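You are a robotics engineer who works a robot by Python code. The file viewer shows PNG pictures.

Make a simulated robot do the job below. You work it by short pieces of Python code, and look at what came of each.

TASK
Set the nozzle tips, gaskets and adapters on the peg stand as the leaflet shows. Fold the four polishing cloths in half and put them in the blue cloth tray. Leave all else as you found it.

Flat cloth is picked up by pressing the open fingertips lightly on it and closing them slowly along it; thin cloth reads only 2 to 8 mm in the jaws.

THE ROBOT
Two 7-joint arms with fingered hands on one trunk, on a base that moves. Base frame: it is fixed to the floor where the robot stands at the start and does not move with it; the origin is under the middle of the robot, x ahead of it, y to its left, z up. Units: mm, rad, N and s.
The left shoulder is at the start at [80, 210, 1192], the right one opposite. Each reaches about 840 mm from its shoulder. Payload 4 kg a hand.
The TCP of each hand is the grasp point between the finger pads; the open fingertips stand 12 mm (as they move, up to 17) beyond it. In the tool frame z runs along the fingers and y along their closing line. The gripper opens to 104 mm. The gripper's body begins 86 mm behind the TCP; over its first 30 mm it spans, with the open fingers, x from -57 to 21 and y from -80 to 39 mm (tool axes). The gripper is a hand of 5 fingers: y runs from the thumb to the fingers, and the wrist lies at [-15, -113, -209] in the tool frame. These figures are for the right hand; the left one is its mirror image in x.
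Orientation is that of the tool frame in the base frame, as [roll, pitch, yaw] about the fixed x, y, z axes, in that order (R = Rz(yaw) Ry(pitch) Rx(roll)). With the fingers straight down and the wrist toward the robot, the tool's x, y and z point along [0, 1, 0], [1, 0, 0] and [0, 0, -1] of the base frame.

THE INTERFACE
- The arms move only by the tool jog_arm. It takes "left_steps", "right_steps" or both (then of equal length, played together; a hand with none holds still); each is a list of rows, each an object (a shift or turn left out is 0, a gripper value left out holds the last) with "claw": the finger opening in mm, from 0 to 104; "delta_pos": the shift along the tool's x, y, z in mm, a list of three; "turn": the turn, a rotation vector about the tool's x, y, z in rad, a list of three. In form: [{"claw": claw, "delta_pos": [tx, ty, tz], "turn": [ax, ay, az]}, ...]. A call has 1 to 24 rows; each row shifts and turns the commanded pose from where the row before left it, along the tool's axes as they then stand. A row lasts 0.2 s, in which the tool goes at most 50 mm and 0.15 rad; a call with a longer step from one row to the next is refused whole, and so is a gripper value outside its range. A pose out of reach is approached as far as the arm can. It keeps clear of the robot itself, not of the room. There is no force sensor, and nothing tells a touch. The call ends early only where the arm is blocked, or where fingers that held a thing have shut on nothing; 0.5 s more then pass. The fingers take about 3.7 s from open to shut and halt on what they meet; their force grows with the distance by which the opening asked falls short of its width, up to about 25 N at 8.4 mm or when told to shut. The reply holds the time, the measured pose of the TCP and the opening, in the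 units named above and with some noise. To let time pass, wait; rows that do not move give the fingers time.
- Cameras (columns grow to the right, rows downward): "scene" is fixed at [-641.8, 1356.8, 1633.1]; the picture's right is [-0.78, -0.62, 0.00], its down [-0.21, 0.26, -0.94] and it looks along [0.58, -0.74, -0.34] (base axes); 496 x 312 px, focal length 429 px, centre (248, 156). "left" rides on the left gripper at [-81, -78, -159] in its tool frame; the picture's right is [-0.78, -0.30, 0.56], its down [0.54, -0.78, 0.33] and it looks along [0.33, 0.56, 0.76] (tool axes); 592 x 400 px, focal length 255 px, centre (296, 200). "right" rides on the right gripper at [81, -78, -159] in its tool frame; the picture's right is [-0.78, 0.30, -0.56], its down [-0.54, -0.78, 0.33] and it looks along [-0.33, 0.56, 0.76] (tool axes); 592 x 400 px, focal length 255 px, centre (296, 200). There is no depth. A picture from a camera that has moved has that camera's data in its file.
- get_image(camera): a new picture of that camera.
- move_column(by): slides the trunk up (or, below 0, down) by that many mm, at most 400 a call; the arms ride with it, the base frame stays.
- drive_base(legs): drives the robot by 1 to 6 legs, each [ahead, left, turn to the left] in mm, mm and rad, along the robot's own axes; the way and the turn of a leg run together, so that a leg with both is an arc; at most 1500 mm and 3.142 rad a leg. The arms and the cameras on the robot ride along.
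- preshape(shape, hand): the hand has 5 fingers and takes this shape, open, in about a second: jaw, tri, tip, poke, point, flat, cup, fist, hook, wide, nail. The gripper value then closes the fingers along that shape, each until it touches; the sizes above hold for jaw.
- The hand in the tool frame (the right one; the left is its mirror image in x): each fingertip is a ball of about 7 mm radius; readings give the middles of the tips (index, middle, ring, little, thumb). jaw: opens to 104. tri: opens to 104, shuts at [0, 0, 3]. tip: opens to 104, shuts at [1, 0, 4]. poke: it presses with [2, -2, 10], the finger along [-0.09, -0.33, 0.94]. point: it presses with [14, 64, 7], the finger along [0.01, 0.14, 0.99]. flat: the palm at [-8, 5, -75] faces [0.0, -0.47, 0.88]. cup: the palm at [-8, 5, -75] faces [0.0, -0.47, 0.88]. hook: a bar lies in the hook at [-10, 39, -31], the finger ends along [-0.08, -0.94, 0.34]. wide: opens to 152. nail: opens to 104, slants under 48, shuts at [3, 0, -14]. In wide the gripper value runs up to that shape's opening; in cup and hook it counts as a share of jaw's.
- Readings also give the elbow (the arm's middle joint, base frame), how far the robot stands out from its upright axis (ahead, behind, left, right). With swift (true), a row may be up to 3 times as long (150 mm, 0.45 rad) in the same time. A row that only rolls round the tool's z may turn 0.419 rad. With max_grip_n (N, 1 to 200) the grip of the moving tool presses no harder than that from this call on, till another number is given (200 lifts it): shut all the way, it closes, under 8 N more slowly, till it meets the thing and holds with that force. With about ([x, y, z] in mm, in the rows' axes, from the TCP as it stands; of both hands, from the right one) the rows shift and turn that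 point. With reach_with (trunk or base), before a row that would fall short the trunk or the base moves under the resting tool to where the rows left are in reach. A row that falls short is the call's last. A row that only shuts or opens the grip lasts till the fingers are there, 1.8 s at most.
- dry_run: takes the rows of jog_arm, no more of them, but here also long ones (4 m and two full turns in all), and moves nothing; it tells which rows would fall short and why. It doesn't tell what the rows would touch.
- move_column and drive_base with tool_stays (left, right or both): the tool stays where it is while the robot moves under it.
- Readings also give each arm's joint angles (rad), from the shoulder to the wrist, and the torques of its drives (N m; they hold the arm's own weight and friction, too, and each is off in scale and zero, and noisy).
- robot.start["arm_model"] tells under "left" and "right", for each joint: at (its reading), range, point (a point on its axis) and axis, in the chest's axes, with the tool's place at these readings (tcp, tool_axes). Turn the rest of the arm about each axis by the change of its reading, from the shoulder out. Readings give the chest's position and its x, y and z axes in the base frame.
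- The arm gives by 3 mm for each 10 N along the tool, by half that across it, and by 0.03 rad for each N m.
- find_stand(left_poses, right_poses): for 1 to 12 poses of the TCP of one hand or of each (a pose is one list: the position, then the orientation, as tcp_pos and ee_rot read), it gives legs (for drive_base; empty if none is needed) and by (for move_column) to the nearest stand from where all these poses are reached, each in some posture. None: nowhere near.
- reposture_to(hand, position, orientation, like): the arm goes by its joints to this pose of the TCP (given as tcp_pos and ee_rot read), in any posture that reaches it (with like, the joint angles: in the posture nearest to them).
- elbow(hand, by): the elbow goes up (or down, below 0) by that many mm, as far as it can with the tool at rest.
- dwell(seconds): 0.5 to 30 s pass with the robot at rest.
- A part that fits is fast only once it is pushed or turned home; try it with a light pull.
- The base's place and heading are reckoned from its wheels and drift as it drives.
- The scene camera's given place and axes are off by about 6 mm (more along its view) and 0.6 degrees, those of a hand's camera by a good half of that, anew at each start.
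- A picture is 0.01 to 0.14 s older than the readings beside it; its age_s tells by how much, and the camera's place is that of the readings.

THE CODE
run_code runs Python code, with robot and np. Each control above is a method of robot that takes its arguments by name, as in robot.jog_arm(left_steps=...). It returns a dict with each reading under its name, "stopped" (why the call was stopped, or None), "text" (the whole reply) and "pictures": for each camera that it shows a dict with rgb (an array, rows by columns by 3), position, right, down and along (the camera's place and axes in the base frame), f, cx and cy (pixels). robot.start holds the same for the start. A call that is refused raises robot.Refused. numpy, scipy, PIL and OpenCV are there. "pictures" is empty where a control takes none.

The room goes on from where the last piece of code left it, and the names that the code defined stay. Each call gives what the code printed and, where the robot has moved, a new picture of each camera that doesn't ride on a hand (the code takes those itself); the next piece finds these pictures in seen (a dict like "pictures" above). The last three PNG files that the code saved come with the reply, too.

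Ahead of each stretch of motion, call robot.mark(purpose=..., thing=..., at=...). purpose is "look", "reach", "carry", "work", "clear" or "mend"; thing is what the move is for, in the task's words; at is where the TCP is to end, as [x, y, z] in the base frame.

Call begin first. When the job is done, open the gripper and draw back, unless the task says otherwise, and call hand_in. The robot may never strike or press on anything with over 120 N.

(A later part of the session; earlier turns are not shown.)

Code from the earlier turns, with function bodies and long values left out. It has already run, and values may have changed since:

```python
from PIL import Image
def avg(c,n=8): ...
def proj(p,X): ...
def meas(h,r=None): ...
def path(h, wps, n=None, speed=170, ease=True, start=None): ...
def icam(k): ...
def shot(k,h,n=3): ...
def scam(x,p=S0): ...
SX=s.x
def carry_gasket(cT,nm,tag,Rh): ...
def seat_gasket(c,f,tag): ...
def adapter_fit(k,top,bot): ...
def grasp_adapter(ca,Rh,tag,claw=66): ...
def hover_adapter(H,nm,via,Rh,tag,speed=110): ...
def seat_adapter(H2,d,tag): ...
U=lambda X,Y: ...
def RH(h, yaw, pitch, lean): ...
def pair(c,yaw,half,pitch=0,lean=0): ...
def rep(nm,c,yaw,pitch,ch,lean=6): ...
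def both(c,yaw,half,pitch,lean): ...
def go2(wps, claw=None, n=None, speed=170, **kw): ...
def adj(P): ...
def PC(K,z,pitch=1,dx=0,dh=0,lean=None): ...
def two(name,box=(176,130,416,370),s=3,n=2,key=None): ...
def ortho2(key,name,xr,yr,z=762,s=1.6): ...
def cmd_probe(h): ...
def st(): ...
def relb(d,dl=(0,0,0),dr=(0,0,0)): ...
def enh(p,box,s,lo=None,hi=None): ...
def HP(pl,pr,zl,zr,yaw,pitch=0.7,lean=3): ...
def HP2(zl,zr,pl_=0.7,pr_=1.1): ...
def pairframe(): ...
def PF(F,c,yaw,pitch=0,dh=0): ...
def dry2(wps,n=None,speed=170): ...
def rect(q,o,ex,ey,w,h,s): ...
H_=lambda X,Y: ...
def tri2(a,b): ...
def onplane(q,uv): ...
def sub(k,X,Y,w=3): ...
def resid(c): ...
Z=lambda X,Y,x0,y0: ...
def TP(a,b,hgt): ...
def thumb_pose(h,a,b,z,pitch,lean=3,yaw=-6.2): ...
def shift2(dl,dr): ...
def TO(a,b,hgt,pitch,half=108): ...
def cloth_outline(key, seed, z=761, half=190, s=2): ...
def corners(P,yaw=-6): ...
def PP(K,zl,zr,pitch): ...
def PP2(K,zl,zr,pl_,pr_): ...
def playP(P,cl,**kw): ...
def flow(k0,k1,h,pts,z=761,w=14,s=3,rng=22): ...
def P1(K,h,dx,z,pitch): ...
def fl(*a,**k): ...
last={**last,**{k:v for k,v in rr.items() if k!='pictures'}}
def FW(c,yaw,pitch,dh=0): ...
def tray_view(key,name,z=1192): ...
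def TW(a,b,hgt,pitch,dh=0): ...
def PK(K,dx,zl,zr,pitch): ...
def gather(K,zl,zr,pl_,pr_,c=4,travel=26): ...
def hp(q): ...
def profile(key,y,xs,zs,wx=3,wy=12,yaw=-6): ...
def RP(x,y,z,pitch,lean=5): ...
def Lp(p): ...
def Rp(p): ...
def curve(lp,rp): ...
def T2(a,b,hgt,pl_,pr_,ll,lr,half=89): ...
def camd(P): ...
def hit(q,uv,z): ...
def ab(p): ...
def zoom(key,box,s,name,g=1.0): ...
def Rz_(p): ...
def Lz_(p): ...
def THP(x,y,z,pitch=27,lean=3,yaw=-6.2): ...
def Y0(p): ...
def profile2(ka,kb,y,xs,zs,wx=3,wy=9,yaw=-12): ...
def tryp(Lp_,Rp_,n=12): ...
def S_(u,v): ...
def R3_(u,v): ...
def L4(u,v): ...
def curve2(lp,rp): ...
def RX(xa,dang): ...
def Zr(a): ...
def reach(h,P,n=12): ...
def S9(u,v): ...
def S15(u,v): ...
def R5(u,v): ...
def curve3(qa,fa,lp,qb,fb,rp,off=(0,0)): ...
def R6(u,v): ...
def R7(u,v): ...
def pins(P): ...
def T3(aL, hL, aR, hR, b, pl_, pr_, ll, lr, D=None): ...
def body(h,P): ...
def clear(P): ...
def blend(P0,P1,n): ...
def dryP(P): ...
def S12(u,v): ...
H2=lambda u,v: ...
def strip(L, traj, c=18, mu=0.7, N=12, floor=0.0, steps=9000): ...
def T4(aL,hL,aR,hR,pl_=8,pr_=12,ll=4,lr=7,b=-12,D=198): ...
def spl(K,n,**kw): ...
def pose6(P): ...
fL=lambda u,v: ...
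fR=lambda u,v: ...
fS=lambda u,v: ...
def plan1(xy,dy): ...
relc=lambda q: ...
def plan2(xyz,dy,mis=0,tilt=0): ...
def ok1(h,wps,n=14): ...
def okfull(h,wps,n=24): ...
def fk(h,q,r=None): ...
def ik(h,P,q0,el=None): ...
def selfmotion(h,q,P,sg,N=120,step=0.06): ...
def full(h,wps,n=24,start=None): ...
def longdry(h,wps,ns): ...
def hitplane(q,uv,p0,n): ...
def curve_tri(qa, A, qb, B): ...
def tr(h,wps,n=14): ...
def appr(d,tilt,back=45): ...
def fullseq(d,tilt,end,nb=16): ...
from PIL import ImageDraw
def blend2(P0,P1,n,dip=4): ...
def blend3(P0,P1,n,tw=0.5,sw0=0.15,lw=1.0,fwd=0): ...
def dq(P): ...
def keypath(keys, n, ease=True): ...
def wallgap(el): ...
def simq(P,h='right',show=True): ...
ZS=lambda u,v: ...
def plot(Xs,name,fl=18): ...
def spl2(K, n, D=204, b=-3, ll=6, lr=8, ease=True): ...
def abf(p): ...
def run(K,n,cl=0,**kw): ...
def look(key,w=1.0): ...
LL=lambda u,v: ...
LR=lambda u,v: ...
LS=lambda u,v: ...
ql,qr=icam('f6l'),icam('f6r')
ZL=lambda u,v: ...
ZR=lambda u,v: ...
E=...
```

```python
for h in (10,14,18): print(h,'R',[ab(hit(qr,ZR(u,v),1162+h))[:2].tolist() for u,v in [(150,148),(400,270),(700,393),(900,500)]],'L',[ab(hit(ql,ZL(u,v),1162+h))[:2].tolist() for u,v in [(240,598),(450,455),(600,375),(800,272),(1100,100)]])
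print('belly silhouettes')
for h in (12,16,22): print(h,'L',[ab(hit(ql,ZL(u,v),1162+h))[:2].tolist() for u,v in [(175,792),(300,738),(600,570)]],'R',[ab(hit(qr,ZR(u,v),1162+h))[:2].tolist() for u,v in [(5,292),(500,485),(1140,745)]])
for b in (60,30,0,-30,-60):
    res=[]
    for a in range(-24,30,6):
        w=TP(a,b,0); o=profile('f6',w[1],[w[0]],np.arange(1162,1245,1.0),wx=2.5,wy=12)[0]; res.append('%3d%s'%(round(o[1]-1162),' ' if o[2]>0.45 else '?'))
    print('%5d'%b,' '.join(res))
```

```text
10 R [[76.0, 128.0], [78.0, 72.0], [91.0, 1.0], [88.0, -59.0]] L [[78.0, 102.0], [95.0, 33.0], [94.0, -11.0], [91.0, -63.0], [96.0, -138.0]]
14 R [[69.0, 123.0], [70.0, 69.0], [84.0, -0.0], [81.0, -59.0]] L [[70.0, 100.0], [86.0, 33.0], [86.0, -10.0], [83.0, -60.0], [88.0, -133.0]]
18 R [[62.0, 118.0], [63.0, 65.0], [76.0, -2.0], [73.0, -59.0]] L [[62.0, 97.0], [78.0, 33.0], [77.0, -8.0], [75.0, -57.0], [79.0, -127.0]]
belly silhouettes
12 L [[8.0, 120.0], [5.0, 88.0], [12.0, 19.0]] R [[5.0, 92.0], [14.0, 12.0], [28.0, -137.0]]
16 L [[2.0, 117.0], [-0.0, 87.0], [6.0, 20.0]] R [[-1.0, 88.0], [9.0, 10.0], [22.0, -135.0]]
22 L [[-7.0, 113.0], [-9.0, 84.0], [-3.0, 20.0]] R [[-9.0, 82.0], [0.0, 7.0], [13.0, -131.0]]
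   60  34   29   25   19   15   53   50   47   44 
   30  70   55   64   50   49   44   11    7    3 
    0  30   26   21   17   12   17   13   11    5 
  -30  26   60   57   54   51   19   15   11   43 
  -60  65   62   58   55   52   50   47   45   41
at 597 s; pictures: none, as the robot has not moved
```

```python
tr_=[(-43,245,6),(-40,228,6),(12,200,6),(56,176,8),(72,148,15),(60,122,21),(28,98,28),(6,78,33),(-10,54,38),(-16,32,38)]
Xs=[strip(226,tr_[:k],floor=10,N=20,steps=20000,c=c) for k,c in ((9,14),(10,14),(9,18),(10,18))]
plot(Xs,'a.png',10); print([X[-1].round(0).tolist() for X in Xs],[X[:,0].max().round(0) for X in Xs])
S=avg('scene',12); qs=scam(SX,S)
im=Image.fromarray(S['rgb']).crop((215,92,255,122)).resize((1200,900),Image.BICUBIC); dr=ImageDraw.Draw(im)
pinL=pins({'left':meas('left'),'right':meas('right')})[0]
for X,c in (([TP(a,115,h) for a,h in Xs[2]],'cyan'),([TP(a,169,30) for a in range(-158,159,20)],'yellow'),([pinL],'red')):
    for u,v in proj(qs,np.array(X)): x,y=(u+.5-215)*30,(v+.5-92)*30; dr.ellipse((x-5,y-5,x+5,y+5),outline=c)
im.save('b.png')
```

```text
[[-47.0, 10.0], [-47.0, 10.0], [-44.0, 10.0], [-44.0, 10.0]] [np.float64(65.0), np.float64(66.0), np.float64(67.0), np.float64(67.0)]
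at 597 s; pictures: a.png, b.png
```

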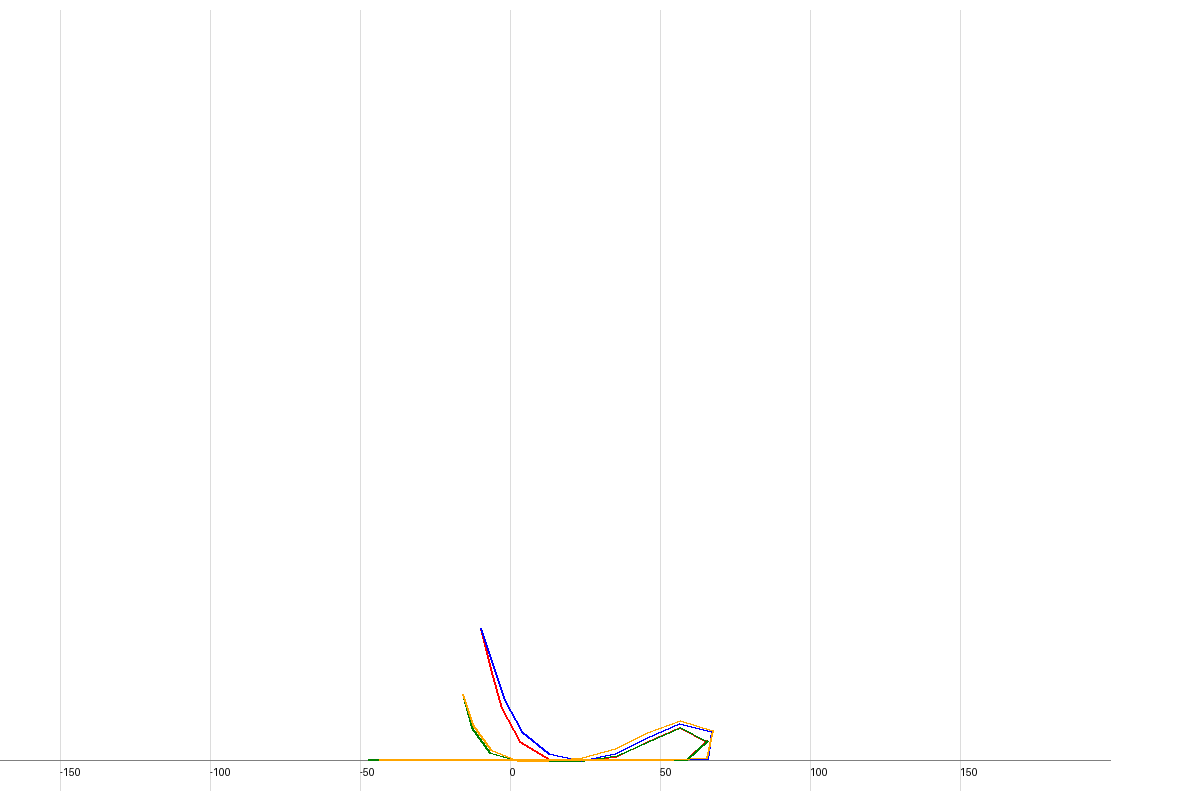

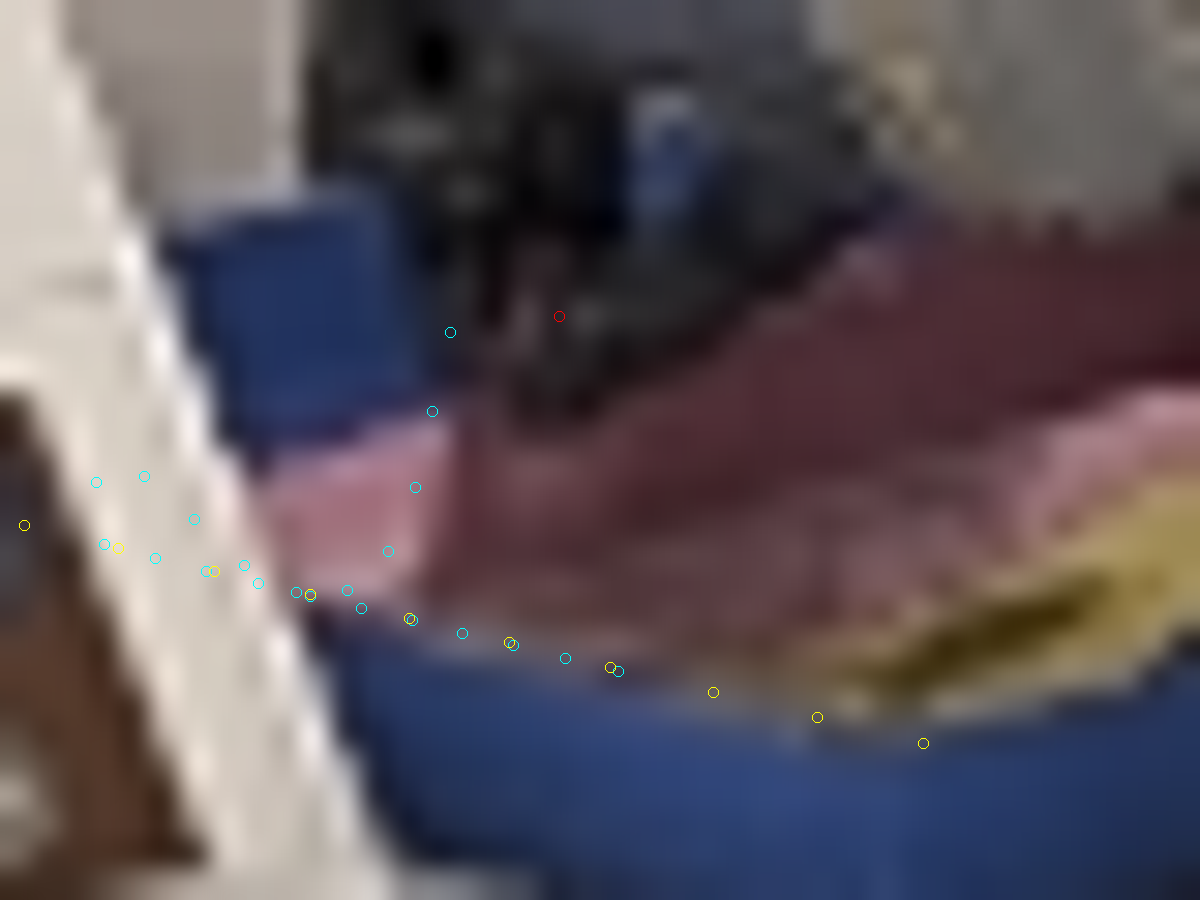

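```python
def strip2(L,traj,c=16,mu=0.7,N=20,floor=lambda a:10+0*a,steps=20000):
    l=L/N; traj=np.array(traj,float); s=np.r_[0,np.cumsum(np.maximum(np.linalg.norm(np.diff(traj[:,:2],axis=0),axis=1),8))]; s/=s[-1]
    X=np.stack([np.full(N+1,traj[0,0]),traj[0,1]-l*np.arange(N+1)],1); V=np.zeros_like(X)
    kb=c**3/l; ks=6*kb/l**2; dt=0.35/np.sqrt((4*ks+16*kb/l**2)/l)*2
    U=np.clip((np.arange(steps)/steps-0.05)/0.9,0,1); TT=np.stack([np.interp(U,s,traj[:,k]) for k in range(3)],1)
    for it in range(steps):
        a,h,pt=TT[it]
        X[0]=[a,h]; E=np.diff(X,axis=0); ln=np.linalg.norm(E,axis=1); T=E/ln[:,None]; th=np.unwrap(np.r_[np.radians(pt),np.arctan2(T[:,0],-T[:,1])]); m=kb*np.diff(th)
        tq=-m+np.r_[m[1:],0]; Nn=np.stack([-T[:,1],T[:,0]],1); fe=(tq/ln)[:,None]*Nn-(ks*(ln-l))[:,None]*T
        Fo=np.zeros_like(X); Fo[1:]+=fe; Fo[:-1]-=fe; Fo[:,1]-=l; V=(V+dt*Fo/l)*(1-0.25*dt)
        fl=floor(X[:,0]); sl=(floor(X[:,0]+1)-floor(X[:,0]-1))/2; n=np.stack([-sl,np.ones_like(sl)],1)/np.sqrt(1+sl**2)[:,None]; t=np.stack([n[:,1],-n[:,0]],1)
        nz=np.maximum(0,(fl-X[:,1])*n[:,1]/dt-(V*n).sum(1)); V+=n*nz[:,None]; V-=t*np.clip((V*t).sum(1),-mu*nz,mu*nz)[:,None]; V[0]=0; X=X+dt*V
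    return X
def landing(X,floor,tab=22):
    gap=X[:,1]-floor(X[:,0]); ic=X[:,0].argmax(); k=next((i for i in range(ic) if gap[i]<1.0),None)
    if k is None: k=int(np.argmin(gap[:ic-2]))
    rem=np.linalg.norm(np.diff(X[:k+1],axis=0),axis=1).sum()+tab; a=X[k,0]
    while rem>0: rem-=np.hypot(1,floor(np.array([a]))[0]-floor(np.array([a-1]))[0]); a-=1
    return a
fL=lambda a:10+0*a; fR=lambda a:np.interp(a,[-80,-10,15,100],[23,24,10,8])
baseL=[(-43,245,6),(-40,228,6),(12,200,6),(56,176,8),(72,148,15),(60,122,21),(28,98,28),(6,78,33),(-10,54,38)]
baseR=[(-50,258,6),(-47,240,6),(12,200,6),(56,178,8),(72,150,15),(60,125,21),(27,102,28),(5,84,33),(-11,62,38)]
for nm,base,f,ends in (('L',baseL,fL,[[(-16,32,38)],[(25,95,32),(52,112,28),(58,100,28),(30,80,32),(0,55,38),(-14,32,38)],[(25,95,32),(58,115,28),(68,100,28),(40,80,32),(5,55,38),(-14,32,38)],[(25,95,32),(45,105,30),(48,90,30),(25,72,34),(0,52,38),(-14,32,38)]]),
                       ('R',baseR,fR,[[(-22,44,38)],[(25,100,32),(52,116,28),(56,108,28),(28,88,32),(-3,64,38),(-20,44,38)],[(25,100,32),(45,108,30),(46,100,30),(22,82,34),(-3,62,38),(-20,44,38)]])):
    for e in ends:
        X=strip2(226,base+e,floor=f); print(nm,e[1:3],'edge',X[-1,0].round(0),'crease',X[:,0].max().round(0),'landing',round(landing(X,f)))
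```

```text
L [] edge -43.0 crease 66.0 landing -52
L [(52, 112, 28), (58, 100, 28)] edge -43.0 crease 73.0 landing -46
L [(58, 115, 28), (68, 100, 28)] edge -43.0 crease 75.0 landing -45
L [(45, 105, 30), (48, 90, 30)] edge -43.0 crease 75.0 landing -45
R [] edge -50.0 crease 39.0 landing -53
R [(52, 116, 28), (56, 108, 28)] edge -50.0 crease 40.0 landing -51
R [(45, 108, 30), (46, 100, 30)] edge -50.0 crease 40.0 landing -51
at 597 s; pictures: none, as the robot has not moved
```

```python
Xs=[strip2(226,baseR[:k],floor=fR,steps=30000) for k in (4,5,6,7,8,9)]+[strip2(226,baseR+[(-22,44,38)],floor=fR,steps=30000)]
plot(Xs,'a.png',10); print([X[-1].round(0).tolist() for X in Xs],[X[:,0].max().round(0) for X in Xs],landing(Xs[-1],fR))
```

```text
[[-50.0, 23.0], [-50.0, 23.0], [-50.0, 23.0], [-50.0, 23.0], [-50.0, 23.0], [-50.0, 23.0], [-50.0, 23.0]] [np.float64(56.0), np.float64(72.0), np.float64(60.0), np.float64(42.0), np.float64(43.0), np.float64(42.0), np.float64(39.0)] -53.17671827322236
at 597 s; pictures: a.png
```

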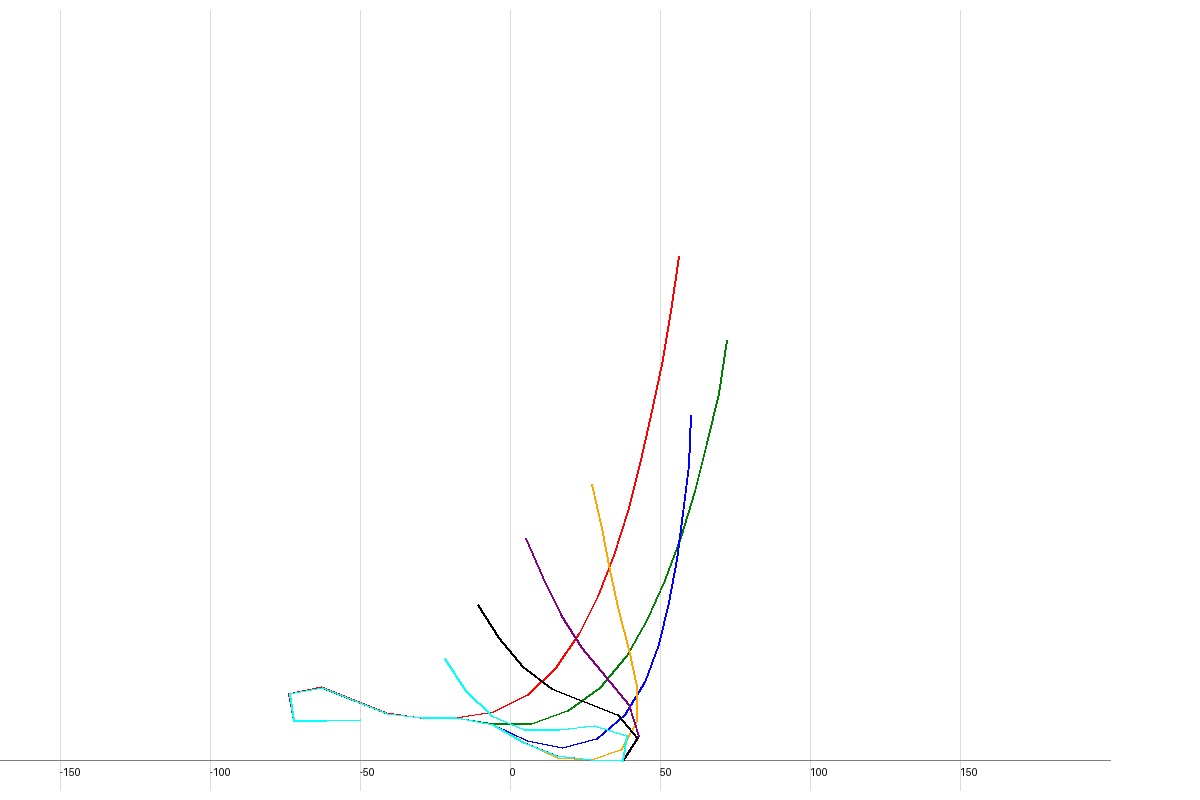

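```python
baseR=[(-50,250,10),(-44,232,10),(12,200,6),(56,178,8),(72,150,15),(60,125,21),(27,102,28),(5,84,33),(-11,62,38)]
Xs=[]
for nm,base,f,ends in (('L',baseL,fL,[[],[(-10,28,40)],[(-5,28,40)],[(-12,26,44)]]),('R',baseR,fR,[[],[(-20,42,40)],[(-15,42,40)],[(-24,41,44)]])):
    for e in ends:
        X=strip2(226,base+e,floor=f,N=28,steps=40000); Xs.append(X); print(nm,e,'edge',X[-1,0].round(0),'crease',X[:,0].max().round(0),'landing',round(landing(X,f)))
plot(Xs,'a.png',10)
```

```text
L [] edge -43.0 crease 66.0 landing -63
L [(-10, 28, 40)] edge -43.0 crease 66.0 landing -55
L [(-5, 28, 40)] edge -43.0 crease 66.0 landing -56
L [(-12, 26, 44)] edge -43.0 crease 66.0 landing -53
R [] edge -50.0 crease 51.0 landing -48
R [(-20, 42, 40)] edge -50.0 crease 49.0 landing -52
R [(-15, 42, 40)] edge -50.0 crease 50.0 landing -49
R [(-24, 41, 44)] edge -50.0 crease 48.0 landing -55
at 597 s; pictures: a.png
```

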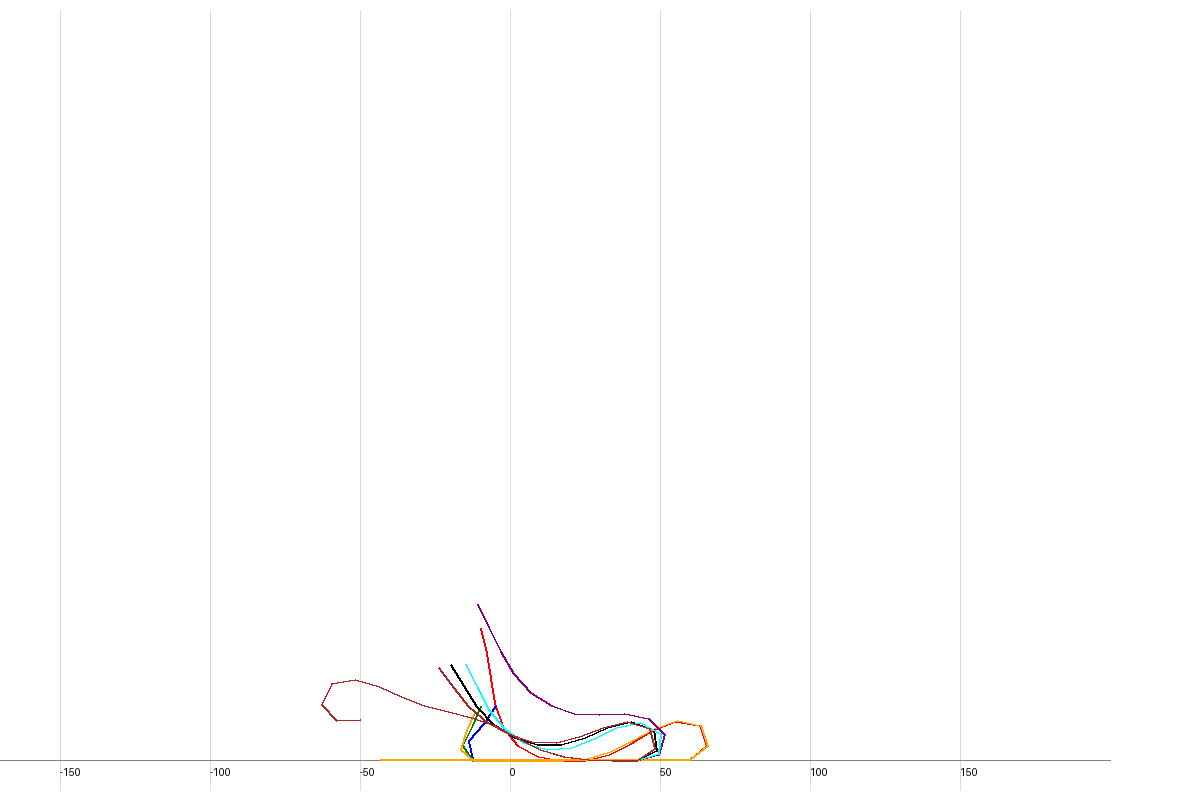

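```python
baseR=[(-50,249,20),(-46,240,20),(-25,215,14),(12,200,6),(56,178,8),(72,150,15),(60,125,21),(27,102,28),(5,84,33),(-11,62,38)]
Xs=[]
for nm,base,f,ends in (('L',baseL,fL,[[(20,88,34),(42,102,31),(46,88,31),(24,70,35),(0,50,38),(-17,30,40)],[(20,88,34),(44,102,31),(50,84,31),(26,66,35),(0,48,38),(-17,30,40)]]),
   ('R',baseR,fR,[[],[(-22,42,40)],[(20,92,34),(40,106,31),(42,96,31),(20,80,35),(-5,60,38),(-23,42,40)],[(20,92,34),(42,106,31),(46,90,31),(22,76,35),(-5,58,38),(-23,42,40)]])):
    for e in ends:
        X=strip2(226,base+e,floor=f,N=28,steps=45000); Xs.append(X); print(nm,e[1:3],'edge',X[-1,0].round(0),X[:,0].min().round(0),'crease',X[:,0].max().round(0),'landing',round(landing(X,f)))
plot(Xs,'a.png',10)
```

```text
L [(42, 102, 31), (46, 88, 31)] edge -43.0 -43.0 crease 74.0 landing -46
L [(44, 102, 31), (50, 84, 31)] edge -43.0 -43.0 crease 74.0 landing -46
R [] edge -51.0 -51.0 crease 58.0 landing -65
R [] edge -51.0 -51.0 crease 64.0 landing -53
R [(40, 106, 31), (42, 96, 31)] edge -51.0 -51.0 crease 64.0 landing -54
R [(42, 106, 31), (46, 90, 31)] edge -51.0 -51.0 crease 65.0 landing -54
at 597 s; pictures: a.png
```

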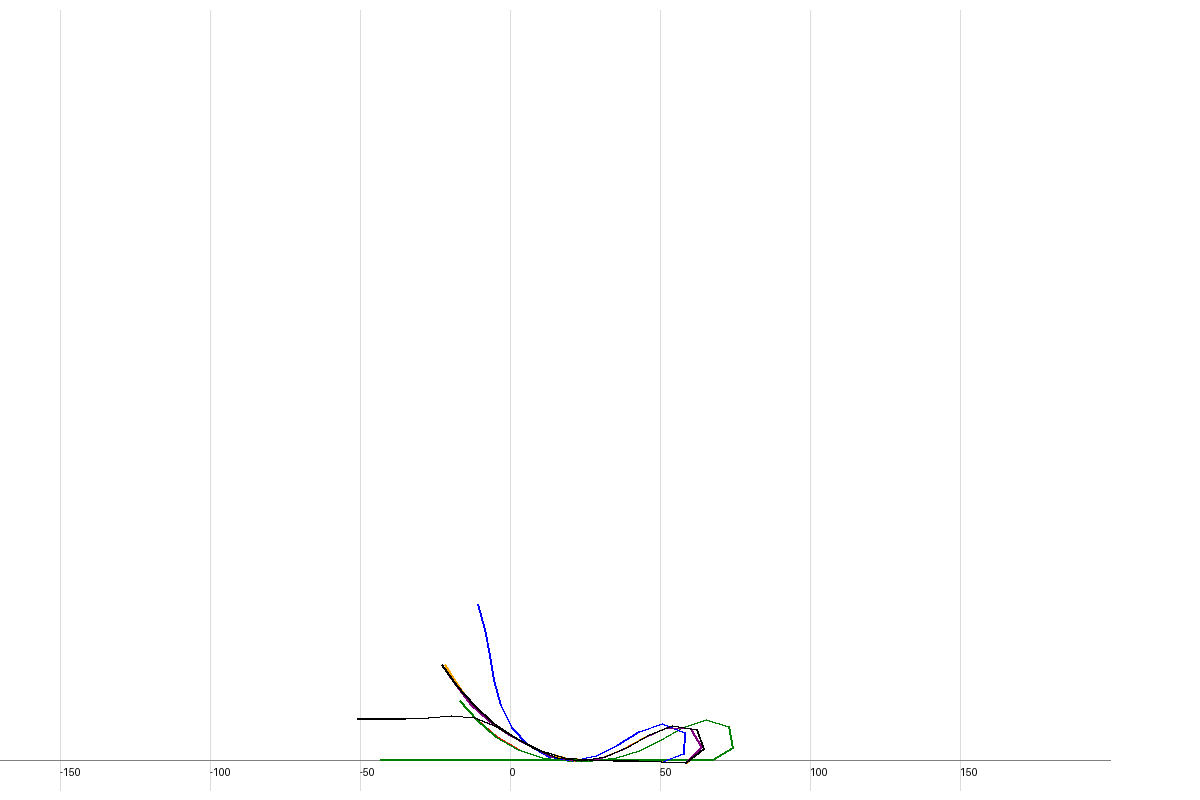

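```python
robot.mark(purpose='work',thing='pink cloth',at=TP(-23,-108,43).round(0).tolist())
run([(20,88,20,92,34),(43,102,40,106,31),(47,86,43,94,31),(25,68,21,78,35),(0,49,-5,59,38),(-17,32,-23,43,40)],16,b=-6.5,D=201); look('f7',0.6)
print([abf(p_).round(1) for p_ in pins({'left':meas('left'),'right':meas('right')})]); st()
```

```text
left tcp [ 526.2  -40.4 1197.2] err [-0.83 -1.94 -1.78] roterr(mrad) [-5.  2. -4.] grip 0.0 elbow [22.0, 63.0, 1210.0]
right tcp [ 498.7 -239.5 1211.2] err [-1.34 -1.18  0.59] roterr(mrad) [1. 7. 2.] grip 0.0 elbow [6.0, -353.0, 1205.0]
t 600.7 stopped None chest [-122.0, 6.1, 1459.4]
gap 104
[array([-17.6,  91.8,  30.2]), array([ -24.2, -108.1,   43.6])]
left [-0.8 -1.9 -1.8] [[528.5, -49.1, 1195.8], [532.2, -35.3, 1193.4], [521.9, -40.3, 1189.5]] [[-7.9, 1.8, 4.2], [6.5, 1.6, 5.6], [-0.1, -8.2, 3.2]]
right [-1.3 -1.2  0.6] [[502.4, -229.9, 1210.0], [501.7, -247.1, 1206.9], [494.8, -238.9, 1201.8]] [[9.6, 1.0, 3.8], [-7.9, 0.4, 4.8], [-0.6, -9.0, 4.7]]
at 601 s; pictures: scene, a.png, b.png
```

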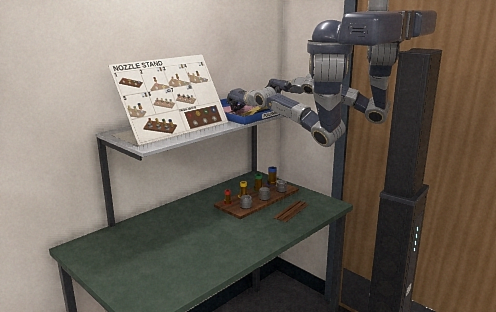

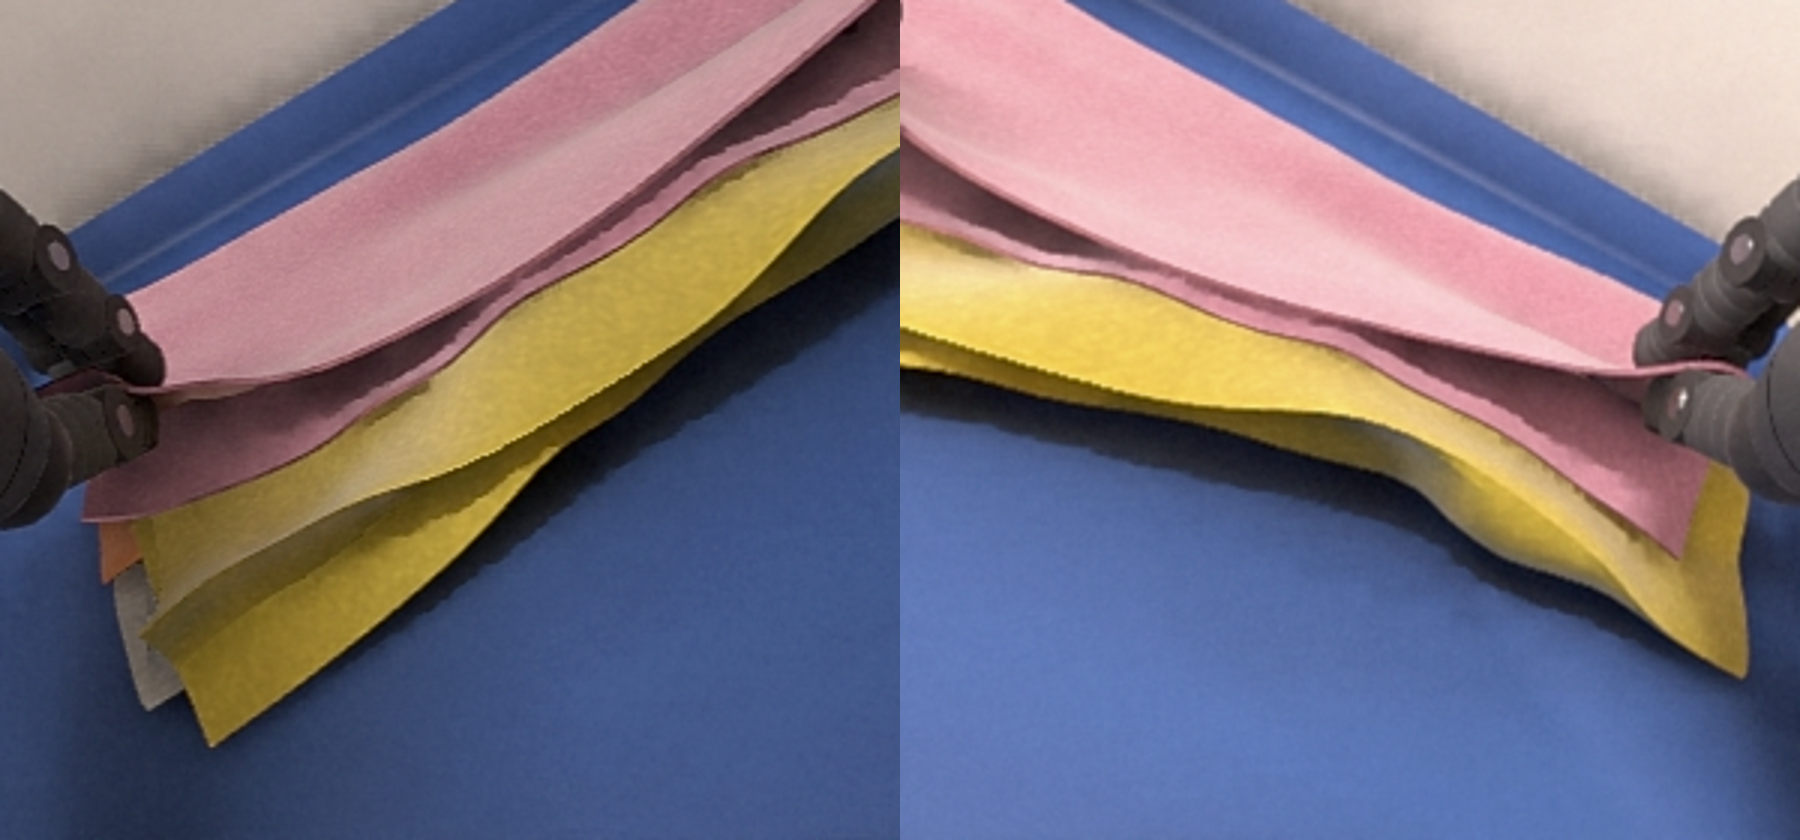

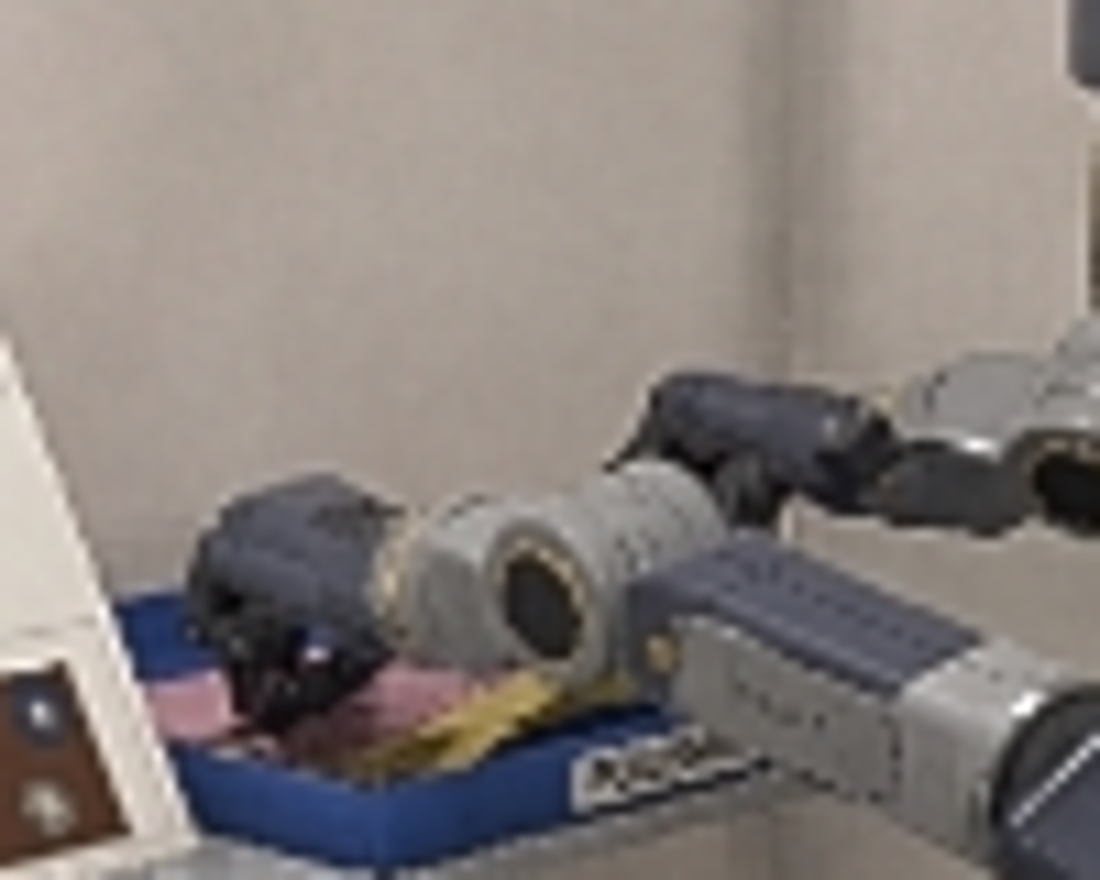

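```python
ql7,qr7=icam('f7l'),icam('f7r')
print('BL',[ (ab(x),e) for x,e in [tri2((ql7,LL(80,519)),(ql,LL(143,607)))]])
print('BR',[ (ab(x),e) for x,e in [tri2((qr7,LR(1680,560)),(qr,LR(1624,643)))]])
for h in (28,32,36): print(h,'top',[ab(hit(ql7,LL(u,v),1162+h))[:2].tolist() for u,v in [(300,372),(430,322),(540,258),(650,182),(780,85)]],[ab(hit(qr7,LR(u,v),1162+h))[:2].tolist() for u,v in [(1000,192),(1140,258),(1300,310),(1450,343)]])
for h in (22,26): print(h,'low',[ab(hit(ql7,LL(u,v),1162+h))[:2].tolist() for u,v in [(520,300),(650,228),(750,158)]],[ab(hit(qr7,LR(u,v),1162+h))[:2].tolist() for u,v in [(1120,277),(1300,340),(1450,410)]])
for b in (60,30,0,-30,-60):
    res=[]
    for a in range(-42,90,10):
        w=TP(a,b,0); o=profile('f7',w[1],[w[0]],np.arange(1162,1215,1.0),wx=4,wy=12)[0]; res.append('%3d%s'%(round(o[1]-1162),' ' if o[2]>0.45 else '?'))
    print('%5d'%b,' '.join(res))
print('     ',' '.join('%3d '%a for a in range(-42,90,10)))
```

```text
BL [(array([-42., 108.,  20.]), [array([ 0.3, -0.2]), array([-0.3,  0.2])])]
BR [(array([ -41., -127.,    9.]), [array([-0.3, -0.3]), array([0.3, 0.3])])]
28 top [[-42.0, 49.0], [-48.0, 22.0], [-45.0, -1.0], [-39.0, -25.0], [-29.0, -56.0]] [[-45.0, 33.0], [-46.0, 7.0], [-39.0, -22.0], [-26.0, -53.0]]
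32 top [[-49.0, 48.0], [-54.0, 23.0], [-52.0, 1.0], [-46.0, -22.0], [-37.0, -52.0]] [[-51.0, 30.0], [-52.0, 5.0], [-45.0, -23.0], [-33.0, -53.0]]
36 top [[-56.0, 47.0], [-61.0, 23.0], [-59.0, 3.0], [-53.0, -20.0], [-44.0, -47.0]] [[-57.0, 27.0], [-58.0, 3.0], [-52.0, -24.0], [-39.0, -53.0]]
22 low [[-45.0, 6.0], [-43.0, -20.0], [-37.0, -43.0]] [[-45.0, 9.0], [-40.0, -25.0], [-42.0, -60.0]]
26 low [[-51.0, 7.0], [-50.0, -18.0], [-44.0, -39.0]] [[-51.0, 7.0], [-46.0, -26.0], [-47.0, -59.0]]
   60  25   17    0    2?  47?  50?  47?  13   14   33   17   22?  21   16?
   30  22   24   18?  15?  52?  49?  13   12   13   14   17   39   18   14 
    0  25   22   16   10    4    1   16?  44   12?  14   20   18   17   16 
  -30  34   32   26   20    1?  32?  50?  12   13   31   22   18   19   13 
  -60  33   26   19   31   26   41   37   33   30   26   22   20   17   15 
      -42  -32  -22  -12   -2    8   18   28   38   48   58   68   78   88
at 601 s; pictures: none, as the robot has not moved
```

```python
ea=TP(1,0,0)-TP(0,0,0); ez=np.array([0,0,1.])
offs=[(0,1.5),(0,3),(0,5),(0,7),(-2,8.5),(-10,11),(-20,15),(-30,21),(-38,31)]
P=[relb(a*ea+h*ez) for a,h in offs]
print(dq(P))
robot.mark(purpose='clear',thing='pink cloth',at=P[-1]['right'][0].round(0).tolist())
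r=playP(P,28); look('f8',0.6)
```

```text
ok
left tcp [ 488.5  -36.4 1228. ] err [-0.75 -2.05 -1.98] roterr(mrad) [-5.  2. -2.] grip 30.4 elbow [-4.0, 67.0, 1203.0]
right tcp [ 461.4 -235.  1241.7] err [-0.86 -0.79  0.09] roterr(mrad) [1. 7. 2.] grip 28.4 elbow [-15.0, -355.0, 1203.0]
t 603.0 stopped None chest [-122.2, 6.0, 1460.3]
at 603 s; pictures: scene, a.png, b.png
```

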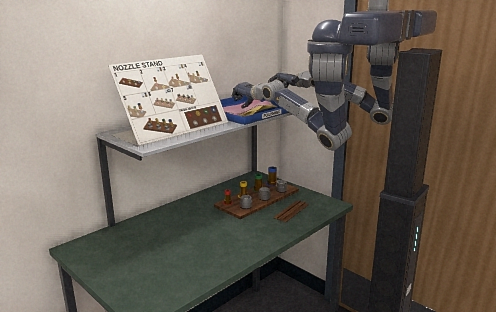

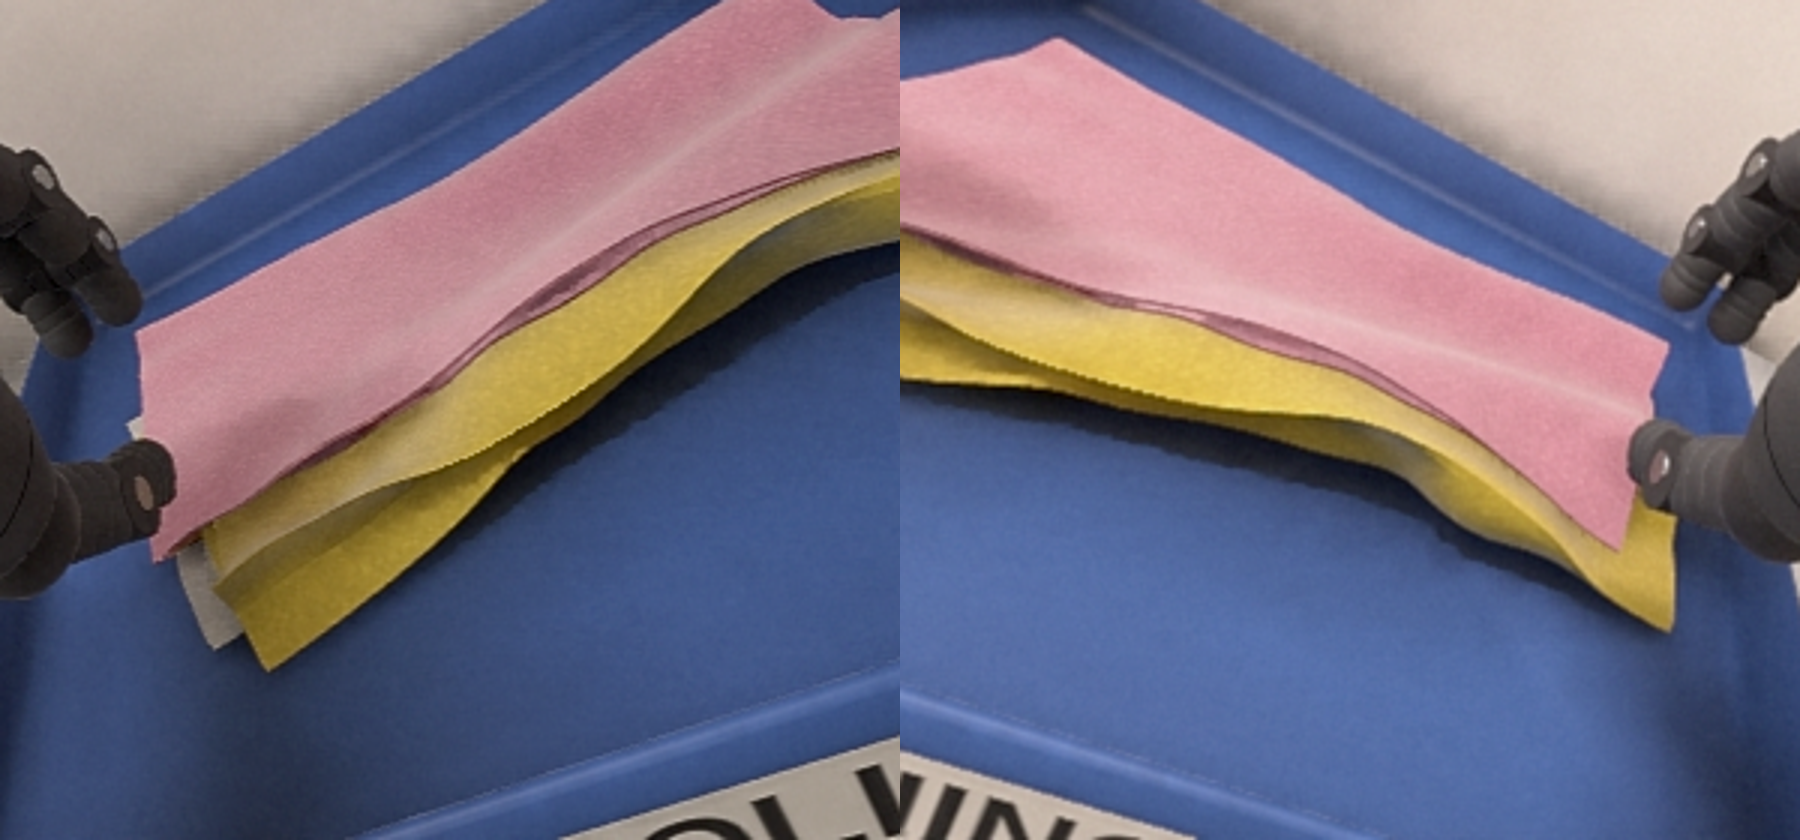

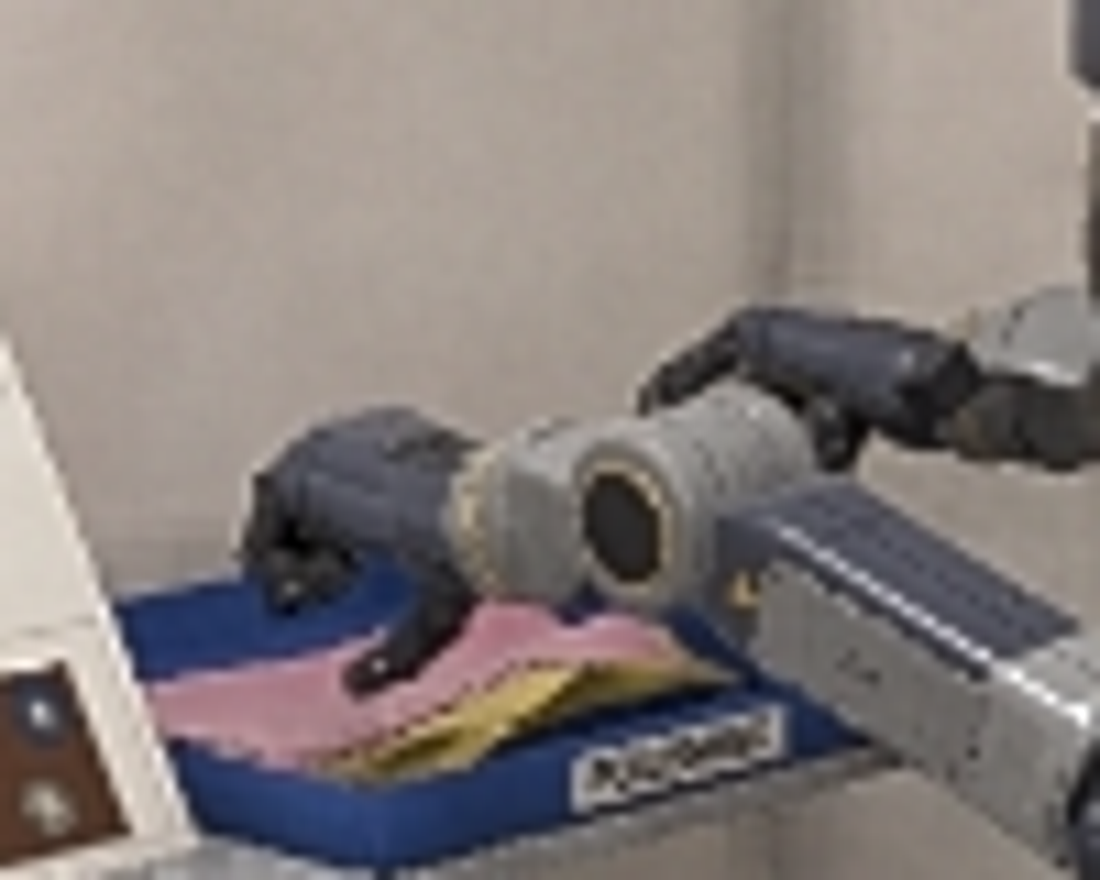

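```python
end=T3(-80,175,-80,175,10,22,22,6,8,D=215)
n=9
L=path('left',[end['left']],n); Rr=path('right',[end['right']],n); P=[{'left':a,'right':b} for a,b in zip(L,Rr)]
g=simq(P,show=False); print(dq(P),g,min(clear(p_)[0] for p_ in P))
if dq(P)=='ok' and g>30:
    robot.mark(purpose='clear',thing='pink cloth',at=end['right'][0].round(0).tolist())
    r=playP(P,70); print('gap',wallgap(last['right_elbow']))
    shot('g0l','left',5); shot('g0r','right',5)
    zoom('g0l',(280,130,592,380),5,'a.png',0.85); zoom('g0r',(0,130,320,380),5,'b.png',0.85)
```

```text
ok 42 37
left tcp [ 467.9   -9.3 1340.9] err [-0.59 -1.03 -0.91] roterr(mrad) [-0. -4. -5.] grip 67.9 elbow [66.0, -7.0, 1294.0]
right tcp [ 445.4 -223.7 1343. ] err [-0.69 -0.62  0.83] roterr(mrad) [-0.  2.  0.] grip 69.9 elbow [94.0, -425.0, 1313.0]
t 605.5 stopped None chest [-121.7, 5.7, 1459.3]
gap 40.75800000000004
at 605 s; pictures: scene, a.png, b.png
```

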